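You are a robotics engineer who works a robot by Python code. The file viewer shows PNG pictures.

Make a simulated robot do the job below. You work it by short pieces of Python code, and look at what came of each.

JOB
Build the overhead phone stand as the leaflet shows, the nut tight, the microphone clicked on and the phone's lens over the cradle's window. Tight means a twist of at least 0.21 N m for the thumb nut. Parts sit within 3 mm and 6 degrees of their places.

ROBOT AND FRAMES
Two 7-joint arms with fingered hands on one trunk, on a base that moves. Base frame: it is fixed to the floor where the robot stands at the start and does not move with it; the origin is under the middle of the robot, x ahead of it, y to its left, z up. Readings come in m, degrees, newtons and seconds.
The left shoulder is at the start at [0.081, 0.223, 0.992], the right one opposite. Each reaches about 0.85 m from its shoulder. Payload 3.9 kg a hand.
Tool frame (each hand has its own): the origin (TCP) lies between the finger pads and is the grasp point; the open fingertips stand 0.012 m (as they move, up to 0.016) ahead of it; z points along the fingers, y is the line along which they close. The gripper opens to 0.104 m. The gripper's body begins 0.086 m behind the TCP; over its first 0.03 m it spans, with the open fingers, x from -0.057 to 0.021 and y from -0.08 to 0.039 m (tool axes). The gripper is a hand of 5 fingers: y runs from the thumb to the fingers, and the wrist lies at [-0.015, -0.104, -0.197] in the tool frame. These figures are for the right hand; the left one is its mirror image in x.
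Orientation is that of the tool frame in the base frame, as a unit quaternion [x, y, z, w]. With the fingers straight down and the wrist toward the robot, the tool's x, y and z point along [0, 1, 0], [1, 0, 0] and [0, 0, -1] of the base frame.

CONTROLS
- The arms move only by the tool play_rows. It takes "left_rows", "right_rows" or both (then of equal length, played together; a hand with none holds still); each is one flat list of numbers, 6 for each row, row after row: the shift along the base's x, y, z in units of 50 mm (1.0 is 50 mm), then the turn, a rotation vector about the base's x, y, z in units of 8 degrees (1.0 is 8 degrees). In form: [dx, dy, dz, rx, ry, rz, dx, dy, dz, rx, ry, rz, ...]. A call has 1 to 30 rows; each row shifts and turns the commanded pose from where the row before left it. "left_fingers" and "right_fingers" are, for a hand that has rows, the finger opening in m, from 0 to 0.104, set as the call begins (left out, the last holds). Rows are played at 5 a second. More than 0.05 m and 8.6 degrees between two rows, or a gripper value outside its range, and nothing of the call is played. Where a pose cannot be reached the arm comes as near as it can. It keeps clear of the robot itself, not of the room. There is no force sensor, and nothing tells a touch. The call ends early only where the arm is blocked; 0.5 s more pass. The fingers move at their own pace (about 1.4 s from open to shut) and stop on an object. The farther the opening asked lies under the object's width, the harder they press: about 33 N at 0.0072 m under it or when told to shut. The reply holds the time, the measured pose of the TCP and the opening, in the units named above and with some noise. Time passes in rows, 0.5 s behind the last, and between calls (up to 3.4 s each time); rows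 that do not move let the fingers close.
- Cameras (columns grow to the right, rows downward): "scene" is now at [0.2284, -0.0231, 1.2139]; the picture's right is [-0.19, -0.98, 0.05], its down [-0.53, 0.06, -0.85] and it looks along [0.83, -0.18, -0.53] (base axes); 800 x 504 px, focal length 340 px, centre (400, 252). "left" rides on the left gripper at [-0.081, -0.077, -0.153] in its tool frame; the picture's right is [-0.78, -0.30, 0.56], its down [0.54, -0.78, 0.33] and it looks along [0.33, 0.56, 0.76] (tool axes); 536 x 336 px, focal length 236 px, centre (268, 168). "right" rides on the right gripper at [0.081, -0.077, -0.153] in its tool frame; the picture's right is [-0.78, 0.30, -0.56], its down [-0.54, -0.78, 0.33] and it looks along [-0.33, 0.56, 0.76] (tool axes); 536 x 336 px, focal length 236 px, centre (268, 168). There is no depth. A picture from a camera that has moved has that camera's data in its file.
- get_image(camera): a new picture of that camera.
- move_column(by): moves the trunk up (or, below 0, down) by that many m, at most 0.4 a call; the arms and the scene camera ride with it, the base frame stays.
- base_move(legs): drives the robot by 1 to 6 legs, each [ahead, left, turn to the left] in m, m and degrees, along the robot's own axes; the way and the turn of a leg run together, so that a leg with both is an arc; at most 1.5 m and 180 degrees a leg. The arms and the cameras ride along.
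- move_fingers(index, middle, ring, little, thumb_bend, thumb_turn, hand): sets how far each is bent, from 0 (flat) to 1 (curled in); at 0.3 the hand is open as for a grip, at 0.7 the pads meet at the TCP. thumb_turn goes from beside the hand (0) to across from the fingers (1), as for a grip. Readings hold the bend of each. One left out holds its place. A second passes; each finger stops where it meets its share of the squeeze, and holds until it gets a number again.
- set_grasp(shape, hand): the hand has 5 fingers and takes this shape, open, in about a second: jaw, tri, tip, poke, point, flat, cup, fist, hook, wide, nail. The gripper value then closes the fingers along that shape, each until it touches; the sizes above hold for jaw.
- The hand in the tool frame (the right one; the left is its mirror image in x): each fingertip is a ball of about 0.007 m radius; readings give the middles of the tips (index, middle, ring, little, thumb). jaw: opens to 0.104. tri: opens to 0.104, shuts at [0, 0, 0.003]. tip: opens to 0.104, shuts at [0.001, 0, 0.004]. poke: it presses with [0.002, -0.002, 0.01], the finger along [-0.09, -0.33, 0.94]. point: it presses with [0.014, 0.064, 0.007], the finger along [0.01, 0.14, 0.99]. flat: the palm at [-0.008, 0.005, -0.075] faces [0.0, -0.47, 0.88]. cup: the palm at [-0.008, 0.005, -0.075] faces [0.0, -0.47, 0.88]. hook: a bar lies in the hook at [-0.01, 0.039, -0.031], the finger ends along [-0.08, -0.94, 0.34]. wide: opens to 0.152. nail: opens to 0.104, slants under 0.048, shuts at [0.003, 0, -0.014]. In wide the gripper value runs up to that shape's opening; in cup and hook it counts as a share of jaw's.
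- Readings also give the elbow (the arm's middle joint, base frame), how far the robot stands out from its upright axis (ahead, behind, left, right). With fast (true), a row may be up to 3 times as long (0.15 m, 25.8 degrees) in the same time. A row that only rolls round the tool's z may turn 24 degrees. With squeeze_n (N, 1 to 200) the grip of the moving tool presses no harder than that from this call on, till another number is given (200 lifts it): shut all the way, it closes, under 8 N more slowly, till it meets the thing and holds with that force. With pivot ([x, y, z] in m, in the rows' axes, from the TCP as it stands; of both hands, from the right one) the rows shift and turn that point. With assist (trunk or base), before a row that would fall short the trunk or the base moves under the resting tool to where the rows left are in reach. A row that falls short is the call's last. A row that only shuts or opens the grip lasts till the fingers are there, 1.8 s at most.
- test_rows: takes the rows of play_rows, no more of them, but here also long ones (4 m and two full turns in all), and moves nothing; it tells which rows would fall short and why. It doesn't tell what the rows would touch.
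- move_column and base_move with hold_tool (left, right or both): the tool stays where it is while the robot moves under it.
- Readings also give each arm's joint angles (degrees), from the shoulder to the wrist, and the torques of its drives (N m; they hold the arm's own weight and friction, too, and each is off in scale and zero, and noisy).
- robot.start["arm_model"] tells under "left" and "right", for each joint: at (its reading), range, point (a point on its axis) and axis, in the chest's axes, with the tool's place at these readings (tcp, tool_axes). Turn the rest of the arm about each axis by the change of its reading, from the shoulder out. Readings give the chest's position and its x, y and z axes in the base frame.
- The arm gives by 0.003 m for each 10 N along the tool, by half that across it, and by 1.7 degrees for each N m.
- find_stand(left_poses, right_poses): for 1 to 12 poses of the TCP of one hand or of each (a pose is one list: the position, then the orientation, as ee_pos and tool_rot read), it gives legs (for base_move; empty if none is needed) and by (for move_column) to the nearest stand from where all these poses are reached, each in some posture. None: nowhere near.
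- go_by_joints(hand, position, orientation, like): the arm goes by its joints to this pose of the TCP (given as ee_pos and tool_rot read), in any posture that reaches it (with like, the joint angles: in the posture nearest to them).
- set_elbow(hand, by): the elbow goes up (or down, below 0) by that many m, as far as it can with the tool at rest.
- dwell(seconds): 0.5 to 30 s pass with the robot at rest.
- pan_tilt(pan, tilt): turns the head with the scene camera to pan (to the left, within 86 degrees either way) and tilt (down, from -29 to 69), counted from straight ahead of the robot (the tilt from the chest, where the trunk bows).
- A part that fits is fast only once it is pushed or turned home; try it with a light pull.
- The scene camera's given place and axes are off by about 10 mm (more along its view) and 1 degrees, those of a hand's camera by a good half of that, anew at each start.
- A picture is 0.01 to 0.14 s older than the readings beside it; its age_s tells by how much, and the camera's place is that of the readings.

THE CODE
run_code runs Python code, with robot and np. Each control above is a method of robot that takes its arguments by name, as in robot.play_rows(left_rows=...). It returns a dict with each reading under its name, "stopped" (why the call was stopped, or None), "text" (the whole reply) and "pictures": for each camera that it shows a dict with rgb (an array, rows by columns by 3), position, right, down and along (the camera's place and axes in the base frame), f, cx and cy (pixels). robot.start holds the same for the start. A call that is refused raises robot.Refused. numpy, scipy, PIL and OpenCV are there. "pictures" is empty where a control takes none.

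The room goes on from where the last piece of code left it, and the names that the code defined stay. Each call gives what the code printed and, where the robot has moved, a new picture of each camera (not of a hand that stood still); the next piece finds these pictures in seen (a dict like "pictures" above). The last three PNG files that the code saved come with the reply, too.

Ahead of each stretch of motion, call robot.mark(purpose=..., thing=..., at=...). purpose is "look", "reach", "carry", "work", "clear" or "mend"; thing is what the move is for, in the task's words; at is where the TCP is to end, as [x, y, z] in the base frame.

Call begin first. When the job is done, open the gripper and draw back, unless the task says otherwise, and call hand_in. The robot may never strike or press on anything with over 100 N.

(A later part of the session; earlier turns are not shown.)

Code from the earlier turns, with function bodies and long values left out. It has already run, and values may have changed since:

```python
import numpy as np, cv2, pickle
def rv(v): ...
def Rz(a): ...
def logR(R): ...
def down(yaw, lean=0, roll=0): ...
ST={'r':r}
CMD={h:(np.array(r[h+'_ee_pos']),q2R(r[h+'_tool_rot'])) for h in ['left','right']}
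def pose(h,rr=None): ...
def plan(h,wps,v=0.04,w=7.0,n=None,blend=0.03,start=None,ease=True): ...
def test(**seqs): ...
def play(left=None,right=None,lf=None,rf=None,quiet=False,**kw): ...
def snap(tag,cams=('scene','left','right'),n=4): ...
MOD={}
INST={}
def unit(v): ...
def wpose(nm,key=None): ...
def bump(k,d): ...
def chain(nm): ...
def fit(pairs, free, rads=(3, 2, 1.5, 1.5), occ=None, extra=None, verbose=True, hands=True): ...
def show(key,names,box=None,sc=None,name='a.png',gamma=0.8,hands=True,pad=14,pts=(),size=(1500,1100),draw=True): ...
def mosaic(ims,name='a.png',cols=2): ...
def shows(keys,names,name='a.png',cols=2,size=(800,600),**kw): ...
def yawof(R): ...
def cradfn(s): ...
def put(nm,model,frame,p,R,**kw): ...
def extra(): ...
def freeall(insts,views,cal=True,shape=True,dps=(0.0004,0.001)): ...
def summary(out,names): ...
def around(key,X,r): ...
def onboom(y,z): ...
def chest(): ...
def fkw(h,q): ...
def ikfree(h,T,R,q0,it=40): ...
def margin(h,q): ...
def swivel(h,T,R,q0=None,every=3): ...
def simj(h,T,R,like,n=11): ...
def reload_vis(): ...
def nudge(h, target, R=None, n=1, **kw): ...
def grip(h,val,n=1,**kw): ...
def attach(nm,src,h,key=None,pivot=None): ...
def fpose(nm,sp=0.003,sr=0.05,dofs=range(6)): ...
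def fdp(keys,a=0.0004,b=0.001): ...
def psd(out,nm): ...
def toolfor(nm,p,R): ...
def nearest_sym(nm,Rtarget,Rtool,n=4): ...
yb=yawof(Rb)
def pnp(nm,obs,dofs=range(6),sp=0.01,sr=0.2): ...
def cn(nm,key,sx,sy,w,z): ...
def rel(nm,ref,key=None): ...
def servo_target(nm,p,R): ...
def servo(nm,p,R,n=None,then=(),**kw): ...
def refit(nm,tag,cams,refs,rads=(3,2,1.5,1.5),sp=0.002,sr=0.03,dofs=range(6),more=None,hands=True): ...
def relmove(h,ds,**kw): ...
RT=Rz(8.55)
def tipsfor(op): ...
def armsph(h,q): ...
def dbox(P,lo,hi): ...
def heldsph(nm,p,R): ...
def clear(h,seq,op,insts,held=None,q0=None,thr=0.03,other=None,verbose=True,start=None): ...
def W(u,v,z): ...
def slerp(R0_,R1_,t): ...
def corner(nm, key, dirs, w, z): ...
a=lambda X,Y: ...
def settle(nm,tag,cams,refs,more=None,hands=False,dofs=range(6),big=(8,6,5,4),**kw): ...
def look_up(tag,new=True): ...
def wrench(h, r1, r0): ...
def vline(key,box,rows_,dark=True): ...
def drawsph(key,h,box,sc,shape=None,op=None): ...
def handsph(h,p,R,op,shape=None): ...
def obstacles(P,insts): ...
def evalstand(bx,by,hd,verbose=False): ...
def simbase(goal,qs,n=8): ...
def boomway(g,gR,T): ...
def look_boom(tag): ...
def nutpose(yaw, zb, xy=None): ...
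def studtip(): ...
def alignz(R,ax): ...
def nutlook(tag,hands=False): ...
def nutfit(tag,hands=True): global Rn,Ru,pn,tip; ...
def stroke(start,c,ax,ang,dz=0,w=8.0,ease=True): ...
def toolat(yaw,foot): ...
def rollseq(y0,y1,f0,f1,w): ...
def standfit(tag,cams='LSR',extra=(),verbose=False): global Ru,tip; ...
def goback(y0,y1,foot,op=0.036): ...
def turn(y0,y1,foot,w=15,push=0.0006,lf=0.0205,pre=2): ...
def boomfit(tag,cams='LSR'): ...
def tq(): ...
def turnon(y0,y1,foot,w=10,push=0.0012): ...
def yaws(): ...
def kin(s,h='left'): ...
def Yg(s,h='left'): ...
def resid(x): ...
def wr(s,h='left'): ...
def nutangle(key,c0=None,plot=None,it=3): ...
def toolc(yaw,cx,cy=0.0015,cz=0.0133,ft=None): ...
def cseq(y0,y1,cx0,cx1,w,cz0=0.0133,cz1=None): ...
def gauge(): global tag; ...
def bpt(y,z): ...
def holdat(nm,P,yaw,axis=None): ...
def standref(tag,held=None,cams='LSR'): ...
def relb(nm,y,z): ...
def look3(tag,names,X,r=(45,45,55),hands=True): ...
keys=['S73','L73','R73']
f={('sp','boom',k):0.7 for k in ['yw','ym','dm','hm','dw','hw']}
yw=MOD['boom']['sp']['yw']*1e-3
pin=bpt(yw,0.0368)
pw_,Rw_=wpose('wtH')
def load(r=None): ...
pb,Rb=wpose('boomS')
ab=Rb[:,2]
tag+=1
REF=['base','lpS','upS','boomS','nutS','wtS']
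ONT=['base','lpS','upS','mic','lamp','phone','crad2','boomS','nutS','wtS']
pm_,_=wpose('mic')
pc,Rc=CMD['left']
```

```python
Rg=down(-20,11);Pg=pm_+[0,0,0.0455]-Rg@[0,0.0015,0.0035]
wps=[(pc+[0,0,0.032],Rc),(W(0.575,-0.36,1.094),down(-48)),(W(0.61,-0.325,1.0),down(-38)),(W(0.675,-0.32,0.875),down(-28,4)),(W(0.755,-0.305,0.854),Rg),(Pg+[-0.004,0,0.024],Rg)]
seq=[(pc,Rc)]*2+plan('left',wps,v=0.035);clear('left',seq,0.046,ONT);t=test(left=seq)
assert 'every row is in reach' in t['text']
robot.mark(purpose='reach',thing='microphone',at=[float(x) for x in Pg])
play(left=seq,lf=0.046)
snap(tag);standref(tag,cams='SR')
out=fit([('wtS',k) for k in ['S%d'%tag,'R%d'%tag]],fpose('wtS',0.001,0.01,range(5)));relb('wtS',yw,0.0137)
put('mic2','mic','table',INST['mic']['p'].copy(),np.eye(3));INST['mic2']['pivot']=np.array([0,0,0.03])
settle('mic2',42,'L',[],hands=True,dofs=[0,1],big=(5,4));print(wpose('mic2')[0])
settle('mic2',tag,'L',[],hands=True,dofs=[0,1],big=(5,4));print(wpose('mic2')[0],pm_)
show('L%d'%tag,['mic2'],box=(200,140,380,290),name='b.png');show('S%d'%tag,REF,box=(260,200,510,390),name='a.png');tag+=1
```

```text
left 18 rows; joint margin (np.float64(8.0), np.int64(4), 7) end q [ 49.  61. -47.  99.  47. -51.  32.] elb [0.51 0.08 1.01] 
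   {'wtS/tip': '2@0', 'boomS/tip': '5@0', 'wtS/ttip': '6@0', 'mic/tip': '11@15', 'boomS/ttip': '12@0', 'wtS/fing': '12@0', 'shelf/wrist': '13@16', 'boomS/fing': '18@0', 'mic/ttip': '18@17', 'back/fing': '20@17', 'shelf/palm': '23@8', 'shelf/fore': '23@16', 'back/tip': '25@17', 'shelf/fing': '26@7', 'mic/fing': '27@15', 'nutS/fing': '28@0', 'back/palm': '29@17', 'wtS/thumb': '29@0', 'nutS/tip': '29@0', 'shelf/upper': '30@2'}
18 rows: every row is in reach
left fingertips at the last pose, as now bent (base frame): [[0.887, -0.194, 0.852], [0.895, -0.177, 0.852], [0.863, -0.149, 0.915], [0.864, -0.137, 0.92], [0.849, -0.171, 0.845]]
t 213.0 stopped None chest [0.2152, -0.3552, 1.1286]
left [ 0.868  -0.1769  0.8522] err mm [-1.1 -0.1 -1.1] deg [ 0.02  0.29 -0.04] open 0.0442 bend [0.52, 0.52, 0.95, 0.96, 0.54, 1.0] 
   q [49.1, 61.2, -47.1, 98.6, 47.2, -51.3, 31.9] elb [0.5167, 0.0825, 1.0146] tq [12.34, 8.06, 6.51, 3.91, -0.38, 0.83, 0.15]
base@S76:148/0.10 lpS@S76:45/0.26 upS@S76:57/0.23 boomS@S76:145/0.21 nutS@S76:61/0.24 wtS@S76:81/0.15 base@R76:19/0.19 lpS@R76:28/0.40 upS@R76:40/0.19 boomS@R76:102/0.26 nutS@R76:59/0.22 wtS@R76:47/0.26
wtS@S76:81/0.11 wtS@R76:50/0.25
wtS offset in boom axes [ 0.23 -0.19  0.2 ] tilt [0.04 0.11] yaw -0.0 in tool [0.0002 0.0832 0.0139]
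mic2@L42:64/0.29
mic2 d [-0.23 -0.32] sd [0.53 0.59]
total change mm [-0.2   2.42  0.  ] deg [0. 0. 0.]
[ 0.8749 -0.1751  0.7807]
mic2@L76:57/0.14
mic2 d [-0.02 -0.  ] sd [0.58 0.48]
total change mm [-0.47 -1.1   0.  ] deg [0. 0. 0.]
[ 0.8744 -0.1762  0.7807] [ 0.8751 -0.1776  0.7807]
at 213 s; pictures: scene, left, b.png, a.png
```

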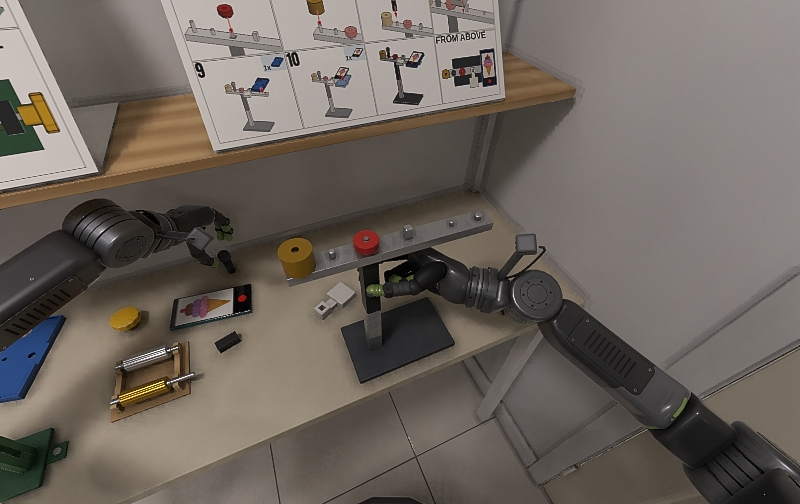

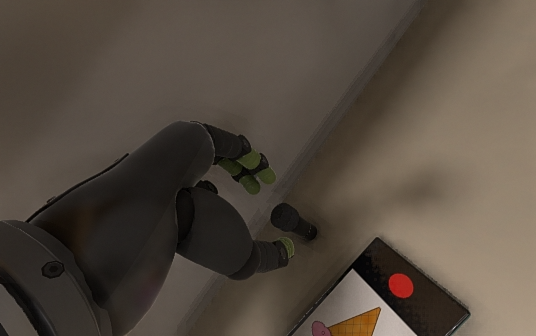

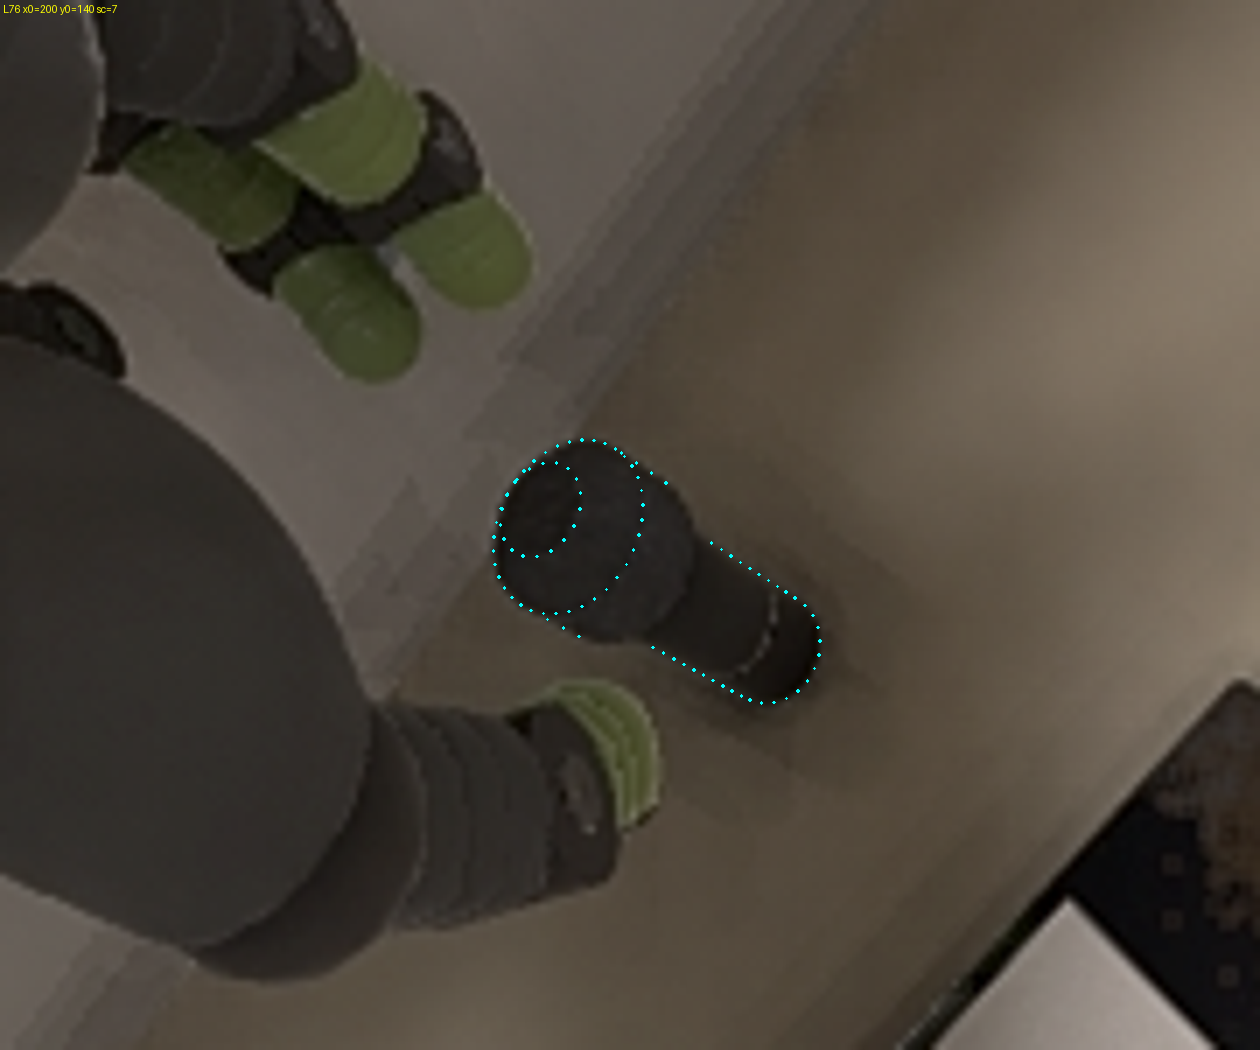

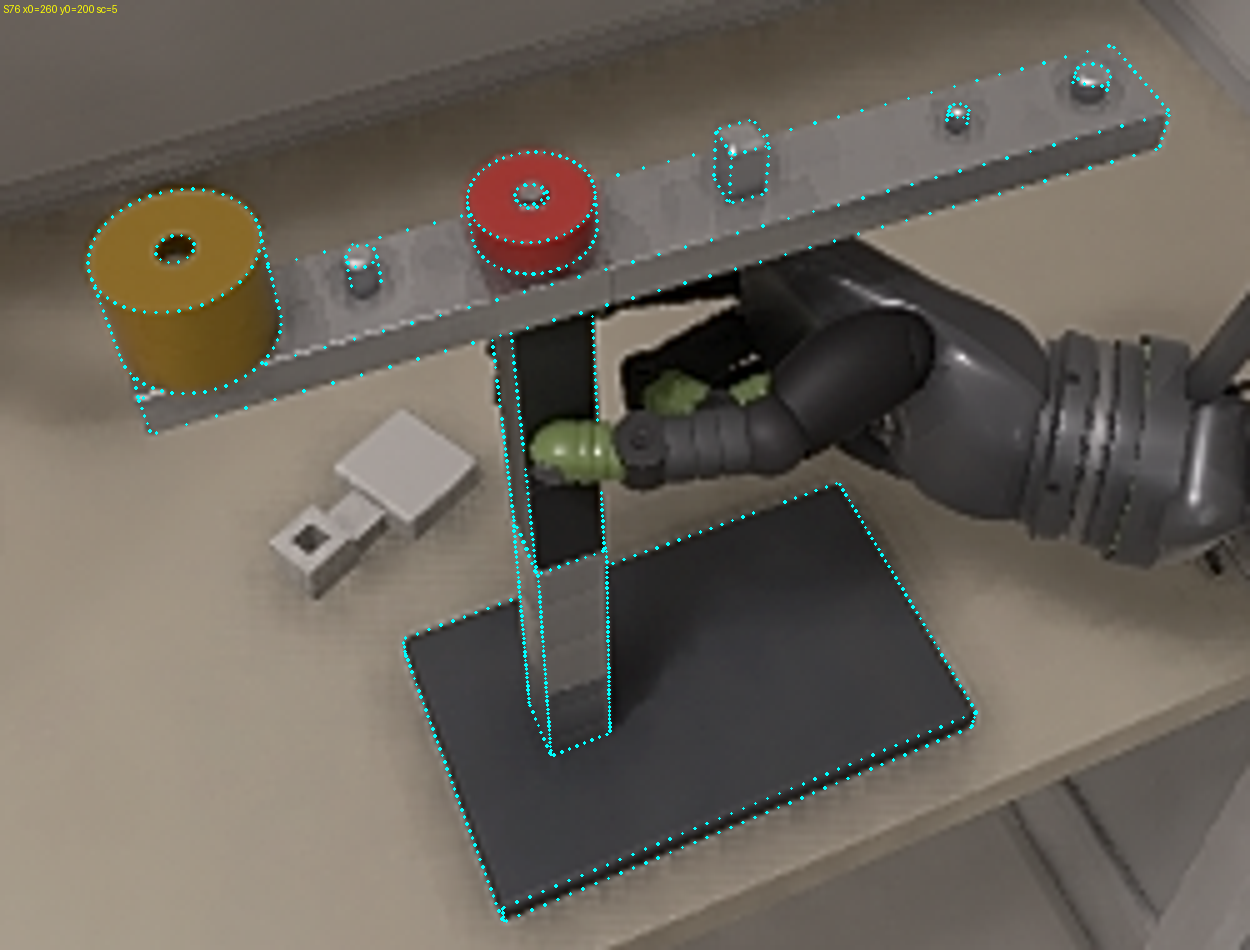

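```python
pm2=np.array([0.8746,-0.1761,0.7807]);Rg=down(-20,5);Pg=pm2+[0,0,0.046]-Rg@[0,0.0014,0.0032]
off=0.6*(CMD['left'][0]-pose('left')[0])
seq=plan('left',[(Pg+off,Rg)],n=3);clear('left',seq,0.036,ONT)
robot.mark(purpose='reach',thing='microphone',at=[float(x) for x in Pg])
play(left=seq,lf=0.036)
snap(tag,('left',));settle('mic2',tag,'L',[],hands=True,dofs=[0,1],big=(4,))
ph,Rh=pose('left');pm3,_=wpose('mic2');print('head in tool',Rh.T@(pm3+[0,0,0.046]-ph))
show('L%d'%tag,['mic2'],box=(200,140,380,290),name='a.png');tag+=1
```

```text
left 3 rows; joint margin (np.float64(47.0), np.int64(4), 0) end q [ 52.  57. -49.  92.  51. -55.  27.] elb [0.53 0.07 1.01] 
   {'mic/tip': '5@1', 'mic/ttip': '7@2', 'back/fing': '12@2', 'back/palm': '15@2', 'shelf/wrist': '15@0', 'mic/fing': '19@2', 'back/tip': '21@2', 'shelf/fore': '25@0'}
t 214.9 stopped None chest [0.2152, -0.3552, 1.1286]
left [ 0.874  -0.176   0.8302] err mm [ 0.3 -0.5 -0.3] deg [ 0.1   0.21 -0.04] open 0.0362 bend [0.56, 0.56, 0.95, 0.96, 0.56, 1.0] 
   q [51.7, 57.3, -49.0, 92.1, 51.0, -55.2, 26.7] elb [0.5278, 0.0655, 1.008] tq [13.81, 7.4, 6.5, 3.57, -0.23, 0.79, 0.1]
mic2@L77:55/0.18
mic2 d [-0.1  -0.02] sd [0.56 0.47]
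total change mm [ 1.23 -0.3   0.  ] deg [0. 0. 0.]
head in tool [0.     0.0014 0.0036]
at 215 s; pictures: scene, left, a.png
```

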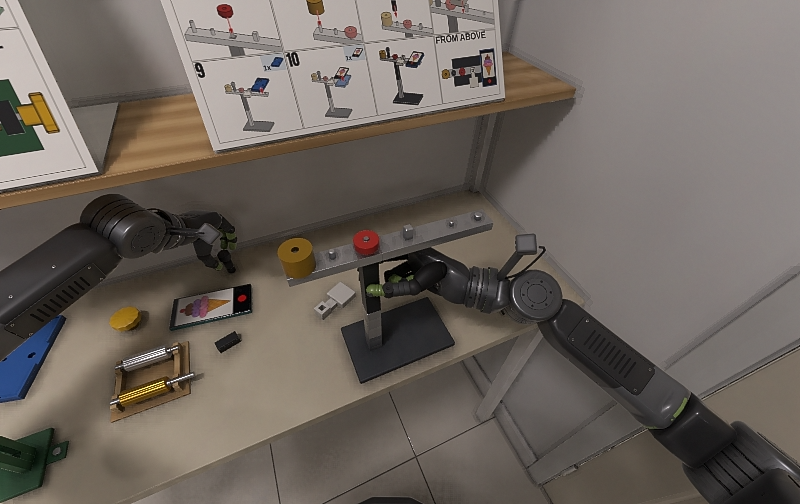

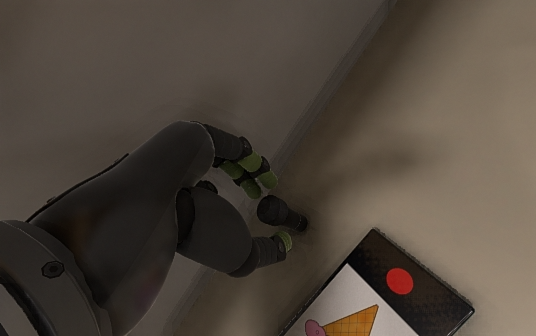

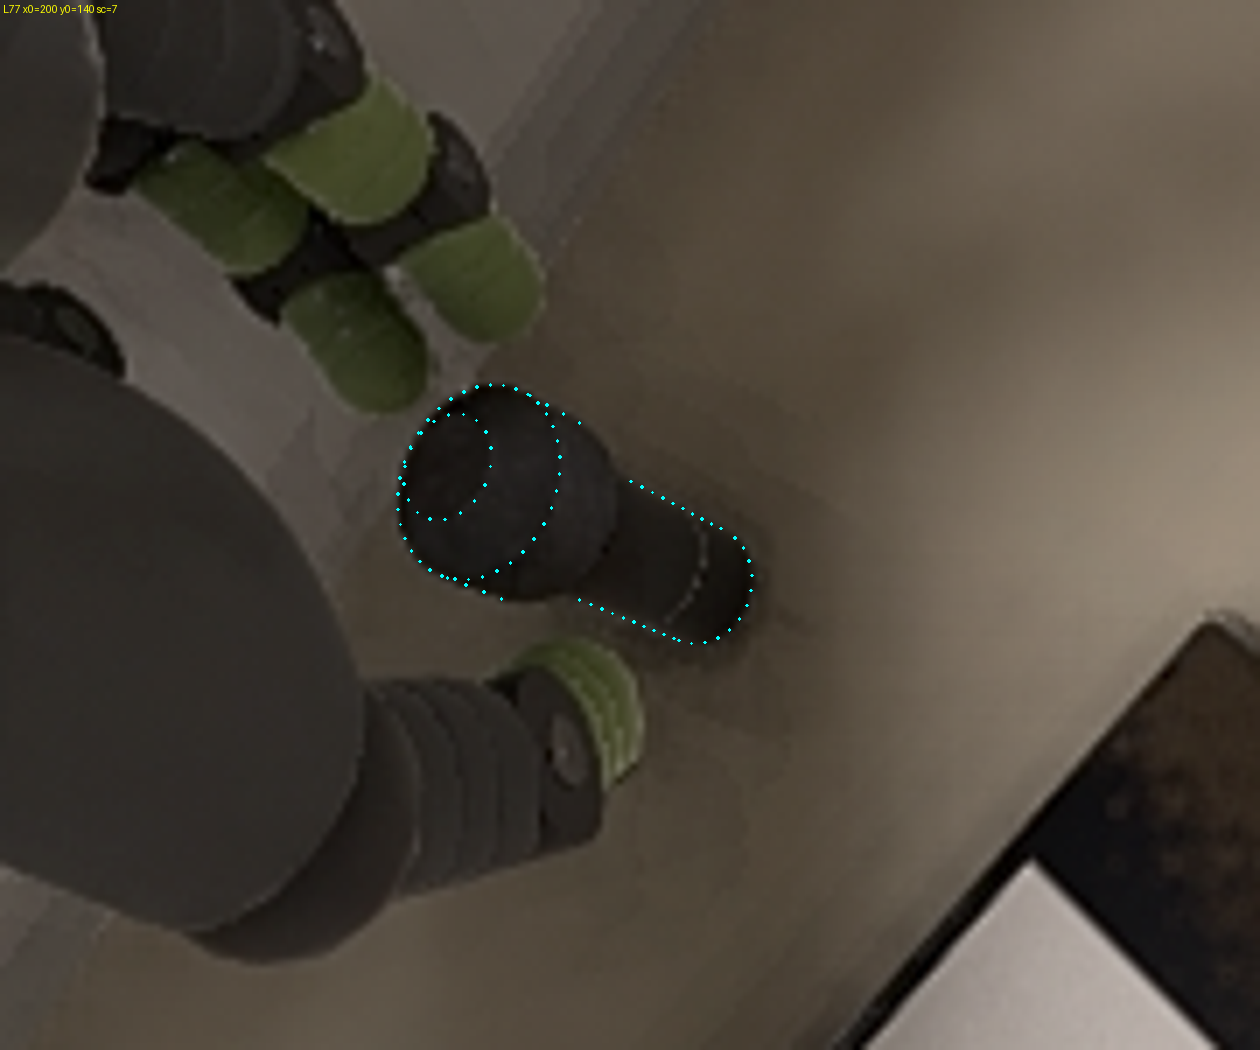

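```python
grip('left',0.0125,n=1)
snap(tag,('left','scene'))
attach('micH','mic2','left',pivot=[0,0,0.046])
settle('micH',tag,'LS',[],hands=True,dofs=range(5),big=(6,4))
print(INST['micH'],wpose('micH'));print(ST['r']['left_fingertips'])
show('L%d'%tag,['micH'],box=(200,140,380,290),name='b.png');tag+=1
```

```text
t 216.5 stopped None chest [0.2152, -0.3552, 1.1286]
left [ 0.8739 -0.1759  0.8305] err mm [ 0.2 -0.4  0. ] deg [ 0.1   0.21 -0.04] open 0.0175 bend [0.63, 0.67, 0.99, 1.0, 0.64, 1.0] 
   q [51.7, 57.4, -49.0, 92.2, 51.0, -55.3, 26.7] elb [0.5278, 0.0655, 1.008] tq [13.48, 7.55, 6.59, 3.86, -0.25, 0.8, 0.11]
micH@L78:37/0.28 micH@S78:25/0.21
micH d [-0.13  0.    0.01  0.07  0.13] sd [0.78 0.79 1.22 0.59 0.55]
total change mm [-1.54  2.43 -1.72] deg [ 1.29  2.08 -0.02]
{'model': 'mic', 'frame': 'left', 'p': array([ 0.0001, -0.0009,  0.0479]), 'R': array([[ 0.346 ,  0.9376, -0.0358],
       [ 0.9342, -0.3407,  0.1055],
       [ 0.0867, -0.07  , -0.9938]]), 'pivot': array([0.   , 0.   , 0.046])} (array([ 0.8768, -0.1769,  0.7827]), array([[ 1.    , -0.0031,  0.0087],
       [ 0.0035,  0.9991, -0.0417],
       [-0.0086,  0.0417,  0.9991]]))
[[-0.0086, 0.0171, 0.0043], [0.0087, 0.0132, 0.0022], [0.0241, -0.0069, -0.0601], [0.0349, -0.0083, -0.0665], [-0.0001, -0.0126, 0.0014]]
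at 216 s; pictures: scene, left, b.png
```

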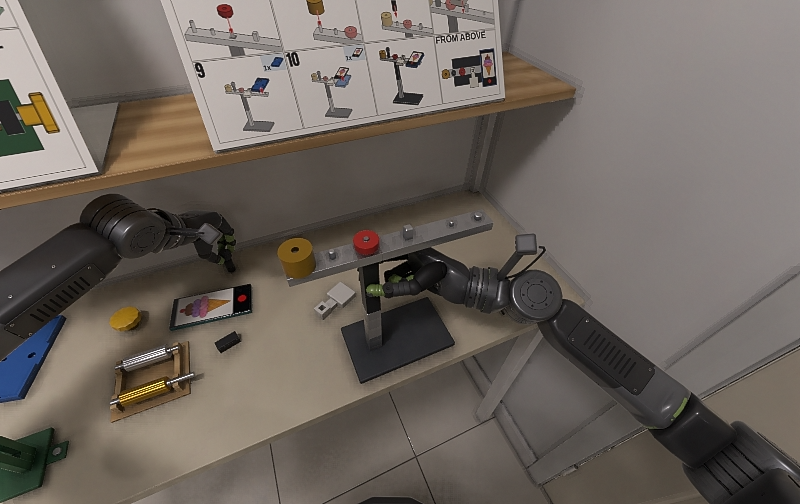

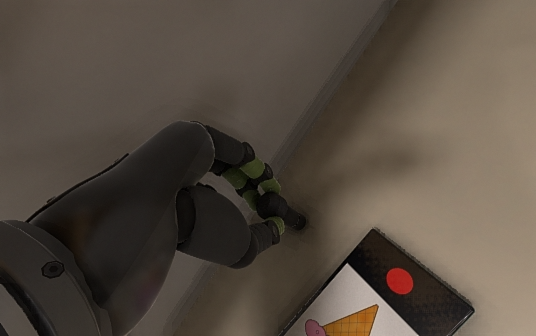

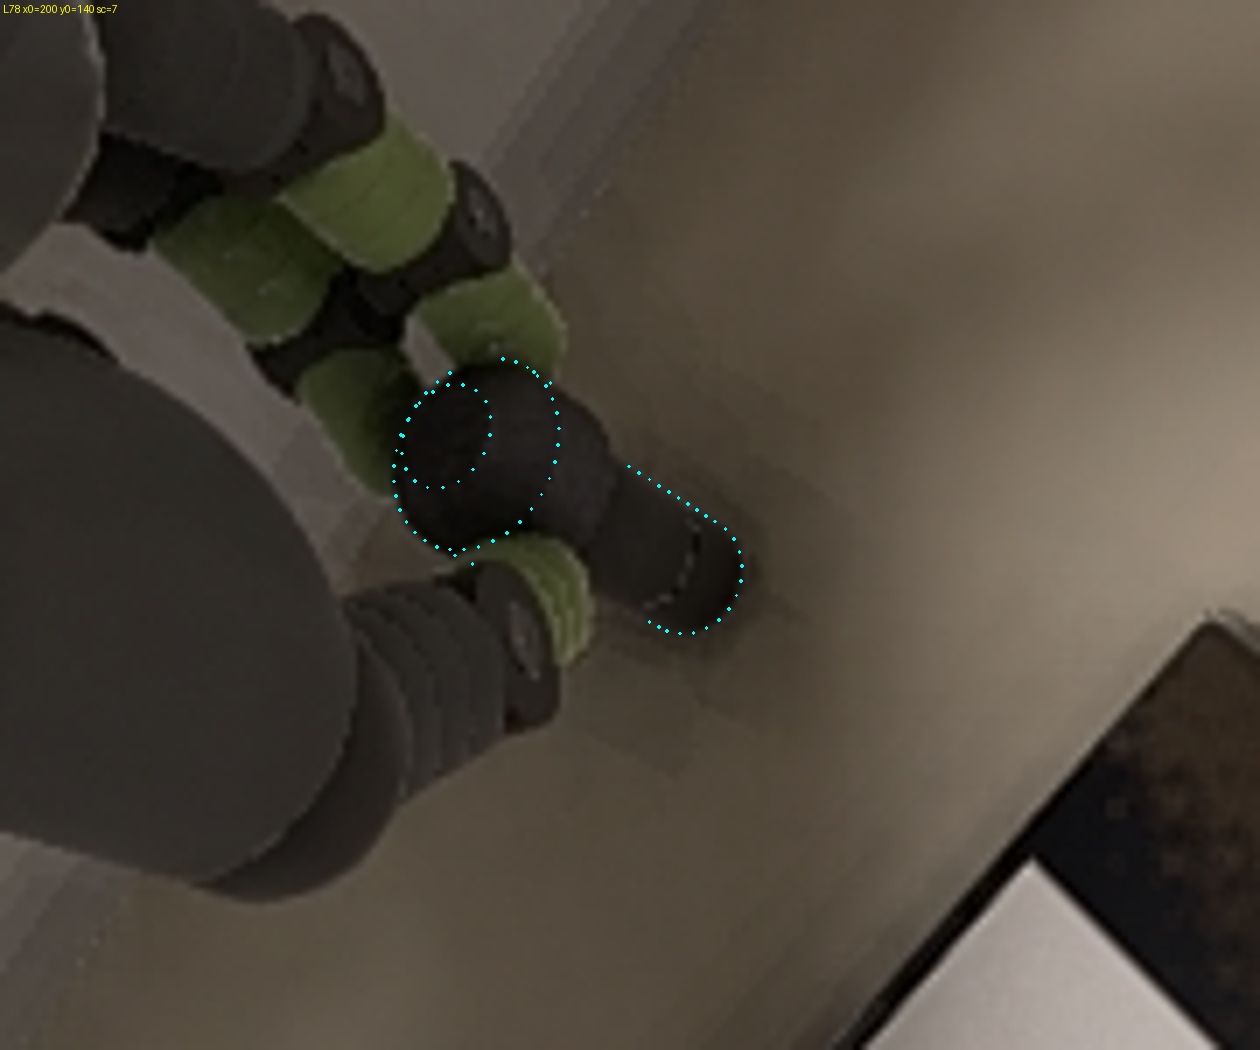

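```python
ONT=['base','lpS','upS','lamp','phone','crad2','boomS','nutS','wtS']
ym=MOD['boom']['sp']['ym']*1e-3;hm=(MOD['boom']['sp']['H']+MOD['boom']['sp']['hm'])*1e-3
pb,Rb=wpose('boomS');stud=bpt(ym,hm);print(stud,stud@RT)
pc,Rc=CMD['left']
for yaw in [-35,-50]:
    T,RT_=holdat('micH',stud+[0,0,0.008],yaw,Rb[:,2])
    wps=[(pc+[-0.006,0,0.022],down(-20,11)),(W(0.755,-0.305,0.854),down(-20,11)),(W(0.675,-0.32,0.885),down(-28,6)),(W(0.61,-0.325,1.01),down(-38,5)),(W(0.575,-0.36,1.138),RT_),(T+[0,0.004,0.027],RT_),(T,RT_)]
    seq=plan('left',wps,v=0.032);print(yaw);q=clear('left',seq,0.016,ONT,held='micH');test(left=seq)
```

```text
[ 0.6232 -0.3894  1.0483] [ 0.5584 -0.4778  1.0483]
-35
left 20 rows; joint margin (np.float64(6.0), np.int64(4), 10) end q [  92.   34.  -50.  129.   71. -105.   64.] elb [ 0.63 -0.06  1.13] 
   {'wtS/held': '10@18', 'boomS/held': '11@19', 'shelf/wrist': '14@1', 'phone/held': '15@2', 'table/held': '15@0', 'nutS/held': '17@19', 'shelf/upper': '19@19', 'back/fing': '19@0', 'shelf/palm': '22@9', 'leaf/upper': '23@19', 'shelf/fore': '23@1', 'back/palm': '24@0', 'shelf/fing': '26@9', 'wtS/ttip': '26@19', 'upS/held': '29@19'}
20 rows: every row is in reach
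left fingertips at the last pose, as now bent (base frame): [[0.63, -0.404, 1.1], [0.637, -0.387, 1.101], [0.625, -0.357, 1.161], [0.63, -0.347, 1.167], [0.61, -0.379, 1.099]]
-50
left 20 rows; joint margin (np.float64(6.0), np.int64(4), 9) end q [ 89.  38. -46. 127.  77. -96.  47.] elb [ 0.62 -0.04  1.11] 
   {'wtS/held': '9@18', 'boomS/held': '11@19', 'shelf/wrist': '14@1', 'phone/held': '15@2', 'table/held': '15@0', 'nutS/held': '16@19', 'back/fing': '19@0', 'shelf/palm': '22@9', 'shelf/upper': '23@18', 'shelf/fore': '23@1', 'back/palm': '24@0', 'wtS/ttip': '25@19', 'shelf/fing': '26@9', 'leaf/upper': '27@18', 'upS/held': '28@19'}
20 rows: every row is in reach
left fingertips at the last pose, as now bent (base frame): [[0.626, -0.405, 1.101], [0.637, -0.39, 1.102], [0.633, -0.359, 1.162], [0.641, -0.35, 1.167], [0.614, -0.376, 1.099]]
at 216 s; pictures: scene
```

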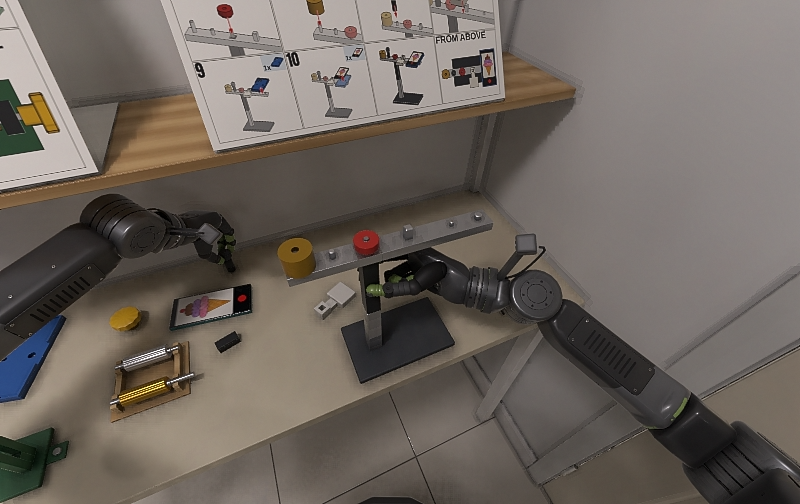

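```python
wps=[(pc+[-0.006,0,0.022],down(-20,11)),(W(0.755,-0.305,0.854),down(-20,11)),(W(0.675,-0.32,0.885),down(-28,6)),(W(0.61,-0.325,1.01),down(-38,5)),(W(0.575,-0.355,1.142),RT_),(T+[0,0,0.034],RT_),(T,RT_)]
seq=plan('left',wps,v=0.030)
def dense(seq,k=3):
    out=[];prev=seq[0]
    for s in seq[1:]:
        for i in range(1,k+1):out.append((prev[0]+(s[0]-prev[0])*i/k,rv(logR(s[1]@prev[1].T)*i/k)@prev[1]))
        prev=s
    return out
clear('left',dense(seq),0.016,ONT,held='micH');t=test(left=seq)
assert 'every row is in reach' in t['text']
robot.mark(purpose='carry',thing='microphone',at=[float(x) for x in T])
play(left=seq);load();rm0=ST['r']
snap(tag);standref(tag,'micH')
settle('micH',tag,'LSR',REF,dofs=range(5),big=(8,6,5,4),hands=True);relb('micH',ym,hm)
look3(tag,['boomS','micH','nutS','wtS'],stud+[0,0,0.02],r=(60,55,65));tag+=1
```

```text
left 63 rows; joint margin (np.float64(6.0), np.int64(4), 28) end q [ 89.  38. -47. 127.  77. -95.  47.] elb [ 0.62 -0.04  1.11] 
   {'wtS/held': '10@58', 'boomS/held': '11@62', 'shelf/wrist': '14@2', 'phone/held': '15@5', 'nutS/held': '16@62', 'table/held': '18@0', 'shelf/palm': '22@29', 'shelf/upper': '23@59', 'shelf/fing': '23@30', 'shelf/fore': '24@2', 'wtS/ttip': '25@62', 'leaf/upper': '27@58', 'back/fing': '27@0', 'upS/held': '28@62'}
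22 rows: every row is in reach
left fingertips at the last pose, as now bent (base frame): [[0.626, -0.405, 1.101], [0.637, -0.39, 1.102], [0.633, -0.359, 1.162], [0.641, -0.35, 1.167], [0.614, -0.376, 1.099]]
t 222.2 stopped None chest [0.2162, -0.3568, 1.1266]
left [ 0.6225 -0.3849  1.1033] err mm [ 1.   0.1 -0.7] deg [-0.    0.03  0.09] open 0.0166 bend [0.62, 0.66, 1.0, 1.0, 0.64, 1.0] 
   q [89.2, 39.1, -46.6, 127.0, 77.7, -95.3, 47.3] elb [0.6186, -0.0375, 1.1109] tq [12.67, 1.56, 5.0, -0.09, -0.43, 0.69, 0.14]
F [ 0.2 -1.4  0.6] M [ 0.34 -0.04  0.1 ]
base@L79:105/0.22 lpS@L79:32/0.16 upS@L79:37/0.19 boomS@L79:119/0.23 nutS@L79:68/0.22 wtS@L79:66/0.13 base@S79:149/0.12 lpS@S79:44/0.24 upS@S79:52/0.21 boomS@S79:137/0.20 nutS@S79:61/0.16 wtS@S79:81/0.17 base@R79:19/0.21 lpS@R79:30/0.21 upS@R79:38/0.10 boomS@R79:92/0.26 nutS@R79:61/0.23 wtS@R79:34/0.24
micH@L79:43/0.20 base@L79:105/0.21 lpS@L79:32/0.15 upS@L79:37/0.20 boomS@L79:118/0.23 nutS@L79:68/0.21 wtS@L79:67/0.15 micH@S79:42/0.17 base@S79:149/0.12 lpS@S79:44/0.25 upS@S79:52/0.21 boomS@S79:137/0.20 nutS@S79:61/0.16 wtS@S79:81/0.17 micH@R79:46/0.24 base@R79:19/0.23 lpS@R79:30/0.21 upS@R79:38/0.10 boomS@R79:93/0.27 nutS@R79:61/0.24 wtS@R79:34/0.25
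micH d [-0.01  0.01  0.04 -0.    0.03] sd [0.19 0.19 0.17 0.34 0.36]
total change mm [-0.24 -0.74  0.59] deg [-0.75 -0.64 -0.  ]
micH offset in boom axes [0.8  0.07 6.48] tilt [0.29 1.22] yaw -36.27 in tool [-0.0007 -0.001   0.0486]
at 222 s; pictures: scene, left, a.png, b.png, c.png
```

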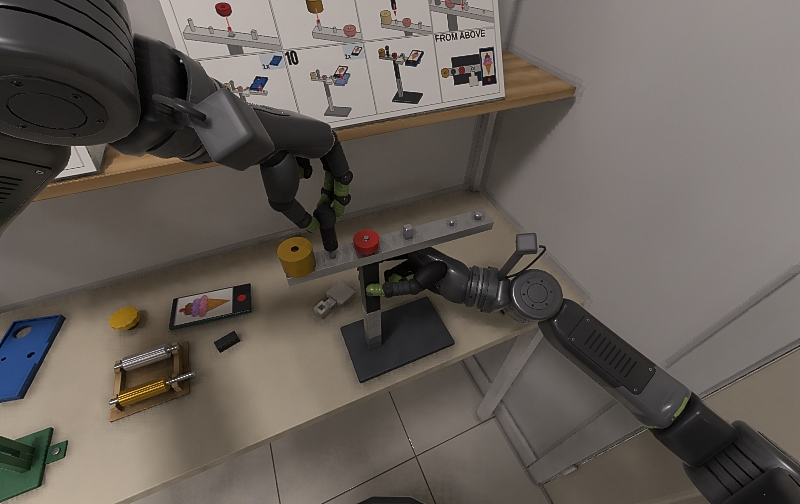

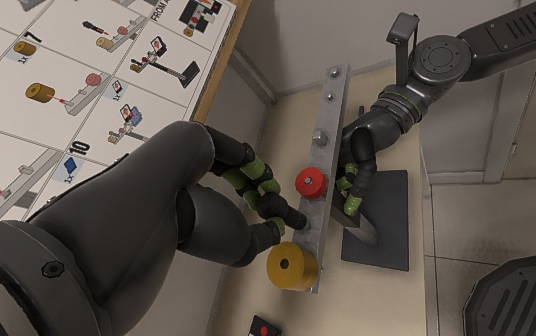

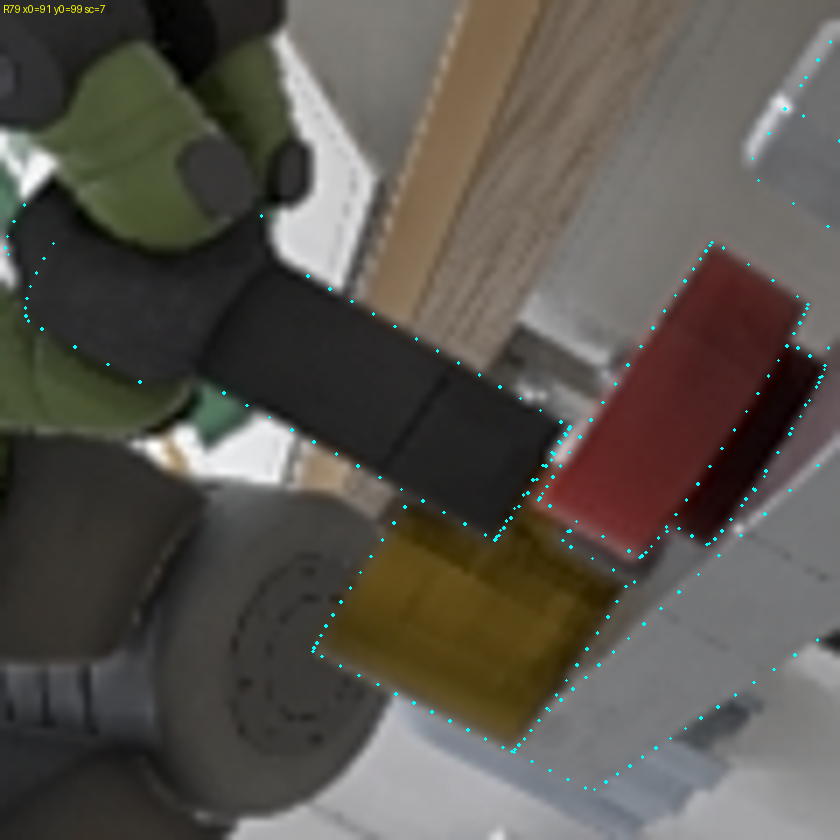

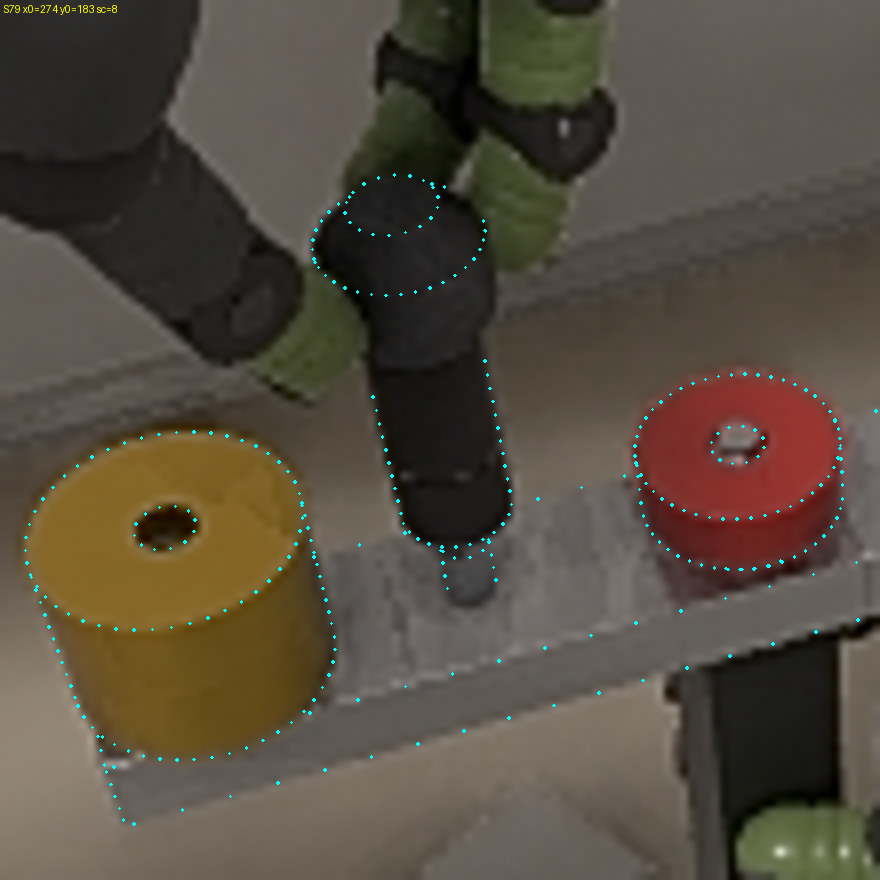

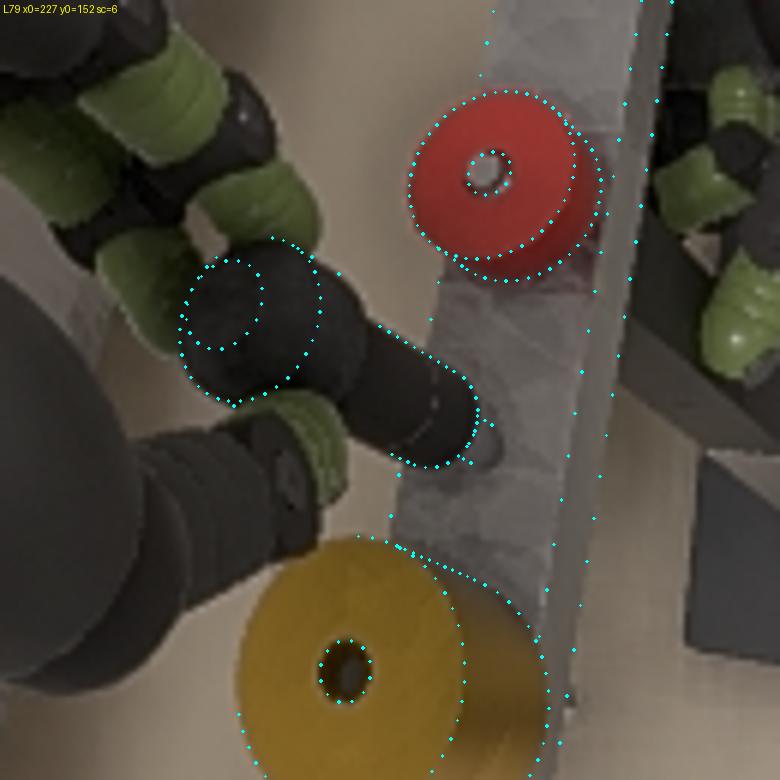

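```python
pb,Rb=wpose('boomS');ab=Rb[:,2];stud=bpt(ym,hm);pm_,Rm_=wpose('micH')
robot.mark(purpose='carry',thing='microphone',at=[0.6215,-0.386,1.092])
servo('micH',stud+ab*0.003,alignz(Rm_,ab),n=2,then=[-ab*0.001,-ab*0.002,-ab*0.002,-ab*0.002])
def micchk():
    global tag
    load();snap(tag)
    import io,contextlib
    with contextlib.redirect_stdout(io.StringIO()):
        standref(tag,'micH');settle('micH',tag,'LSR',REF,dofs=range(5),big=(6,5,4),hands=True)
    relb('micH',ym,0.01375);pb,Rb=wpose('boomS');print('boom',pb,np.degrees(logR(Rb@Rz(yb).T)).round(2),'tips',(np.array(ST['r']['left_fingertips'])[[0,1,4]]*1e3).round(1).tolist())
    look3(tag,['boomS','micH','nutS','wtS'],bpt(ym,0.04),r=(60,55,65));tag+=1
micchk()
```

```text
t 223.9 stopped None chest [0.2162, -0.3569, 1.1266]
left [ 0.6216 -0.3871  1.093 ] err mm [ 0.9 -0.9 -0.6] deg [-0.05 -0.11  0.12] open 0.0166 bend [0.62, 0.66, 1.0, 1.0, 0.64, 1.0] 
   q [88.5, 38.6, -48.0, 127.7, 76.3, -95.5, 47.6] elb [0.6226, -0.0376, 1.1116] tq [13.18, 0.6, 4.69, -0.25, -0.53, 0.66, 0.12]
F [-0.1  0.9  0.4] M [-0.11 -0.03 -0.05]
micH offset in boom axes [0.17 0.02 6.16] tilt [-0.27 -0.44] yaw -36.15 in tool [-0.0001 -0.0013  0.0492]
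boom [ 0.628  -0.4334  1.024 ] [ 0.1  -0.44 -2.21] tips [[-8.6, 17.1, 4.3], [9.2, 12.7, 3.7], [0.9, -13.8, 1.9]]
at 224 s; pictures: scene, left, a.png, b.png, c.png
```

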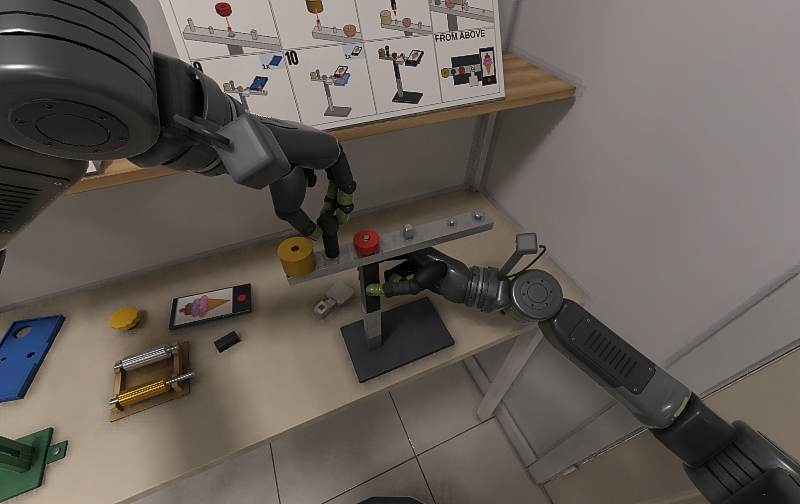

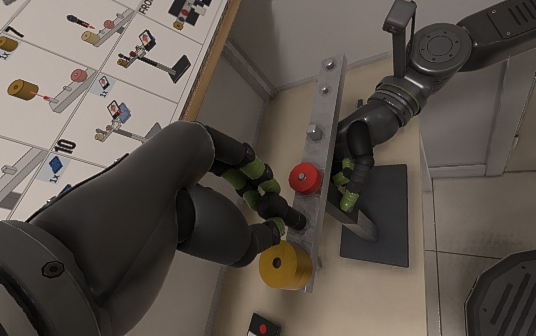

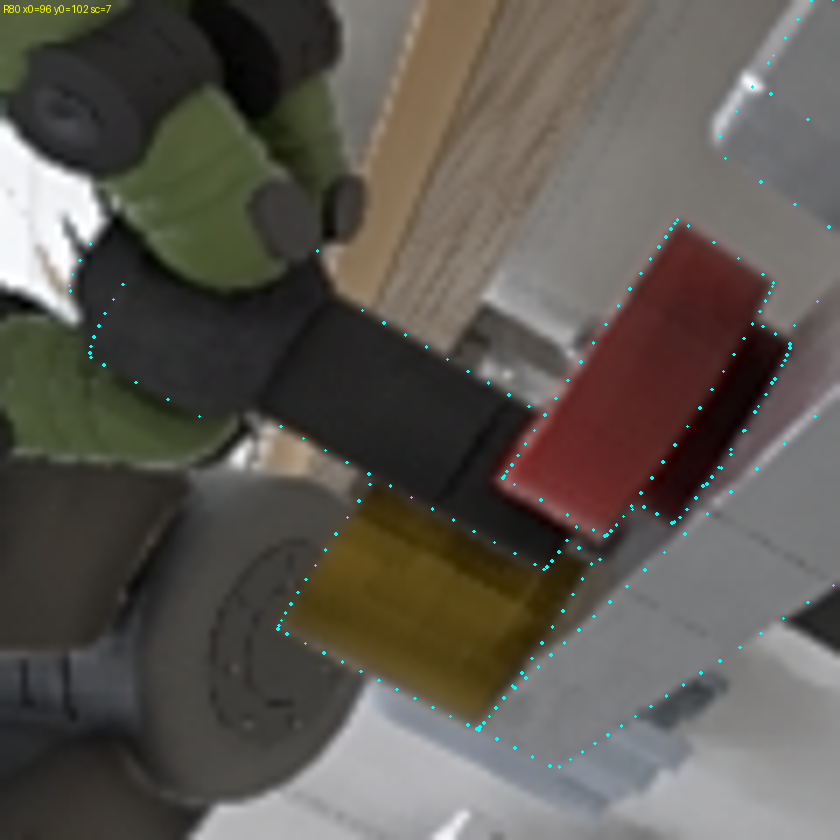

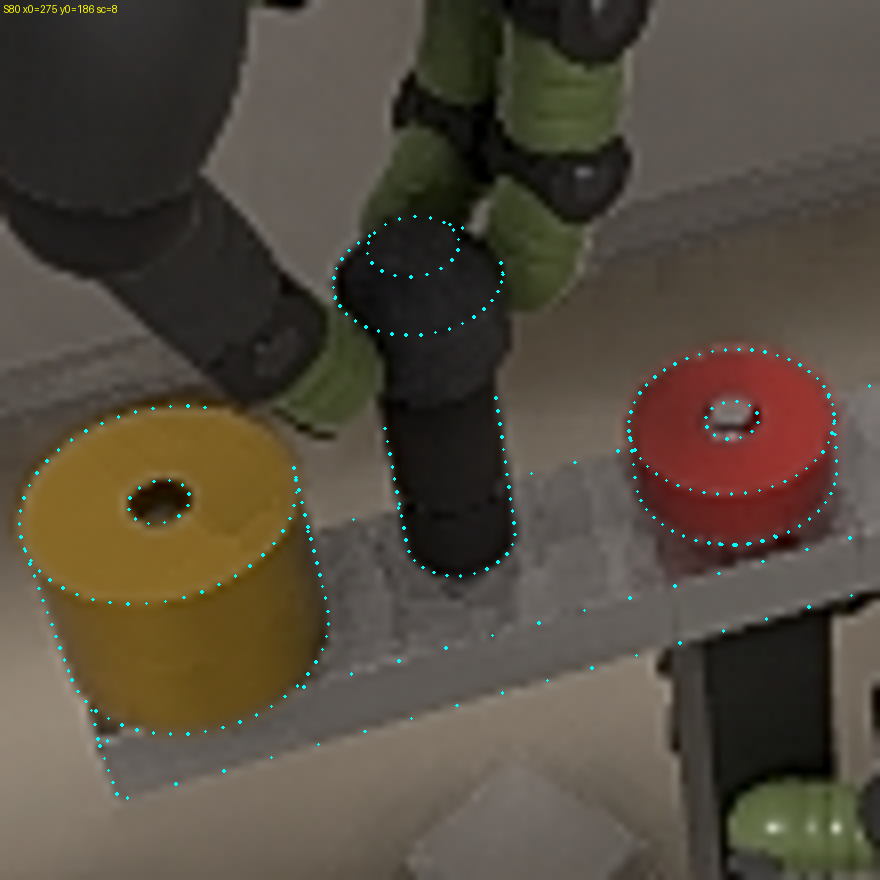

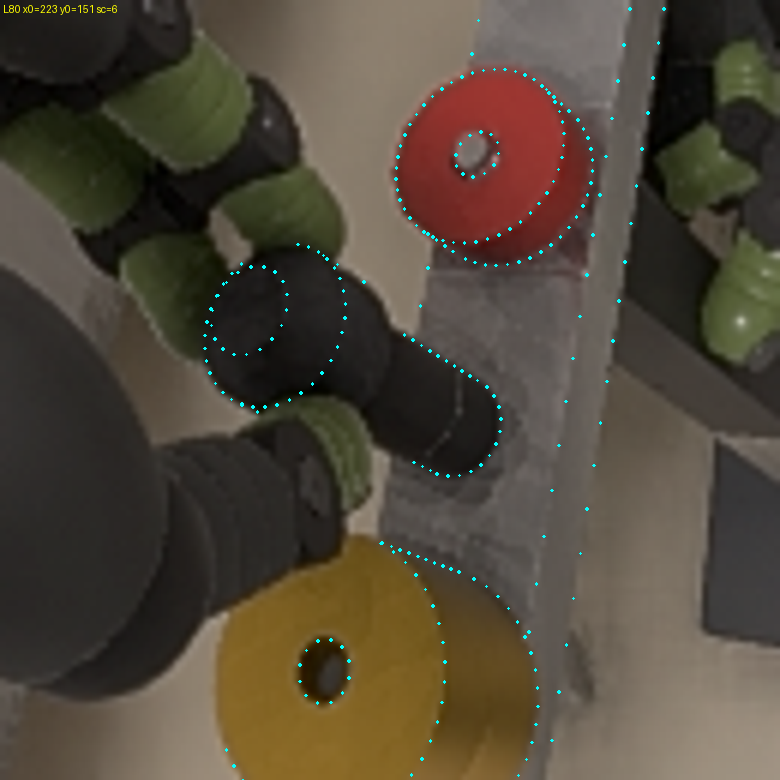

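```python
robot.mark(purpose='work',thing='microphone',at=[0.6215,-0.387,1.085])
relmove('left',[-ab*d for d in (0.0025,0.0025,0.002,0.0015,0.0015)])
micchk()
```

```text
t 225.4 stopped None chest [0.2142, -0.3549, 1.1288]
left [ 0.6211 -0.3861  1.0849] err mm [0.3 0.1 1.3] deg [-0.26 -0.19  0.23] open 0.0166 bend [0.63, 0.67, 1.0, 1.0, 0.64, 1.0] 
   q [87.4, 39.1, -48.2, 128.5, 75.3, -94.8, 47.6] elb [0.6184, -0.0345, 1.1046] tq [10.65, 1.05, 2.17, 0.17, -0.01, 0.35, 0.05]
F [-0.9  1.9  8.1] M [ 0.1  -0.07  0.1 ]
micH offset in boom axes [-0.46  0.5   0.53] tilt [ 1.14 -0.2 ] yaw -36.2 in tool [-0.0013 -0.0012  0.047 ]
boom [ 0.6273 -0.4336  1.0237] [ 0.21 -0.65 -2.17] tips [[-8.7, 16.5, 3.8], [8.6, 11.2, 3.4], [-0.1, -13.0, 2.1]]
at 225 s; pictures: scene, left, a.png, b.png, c.png
```

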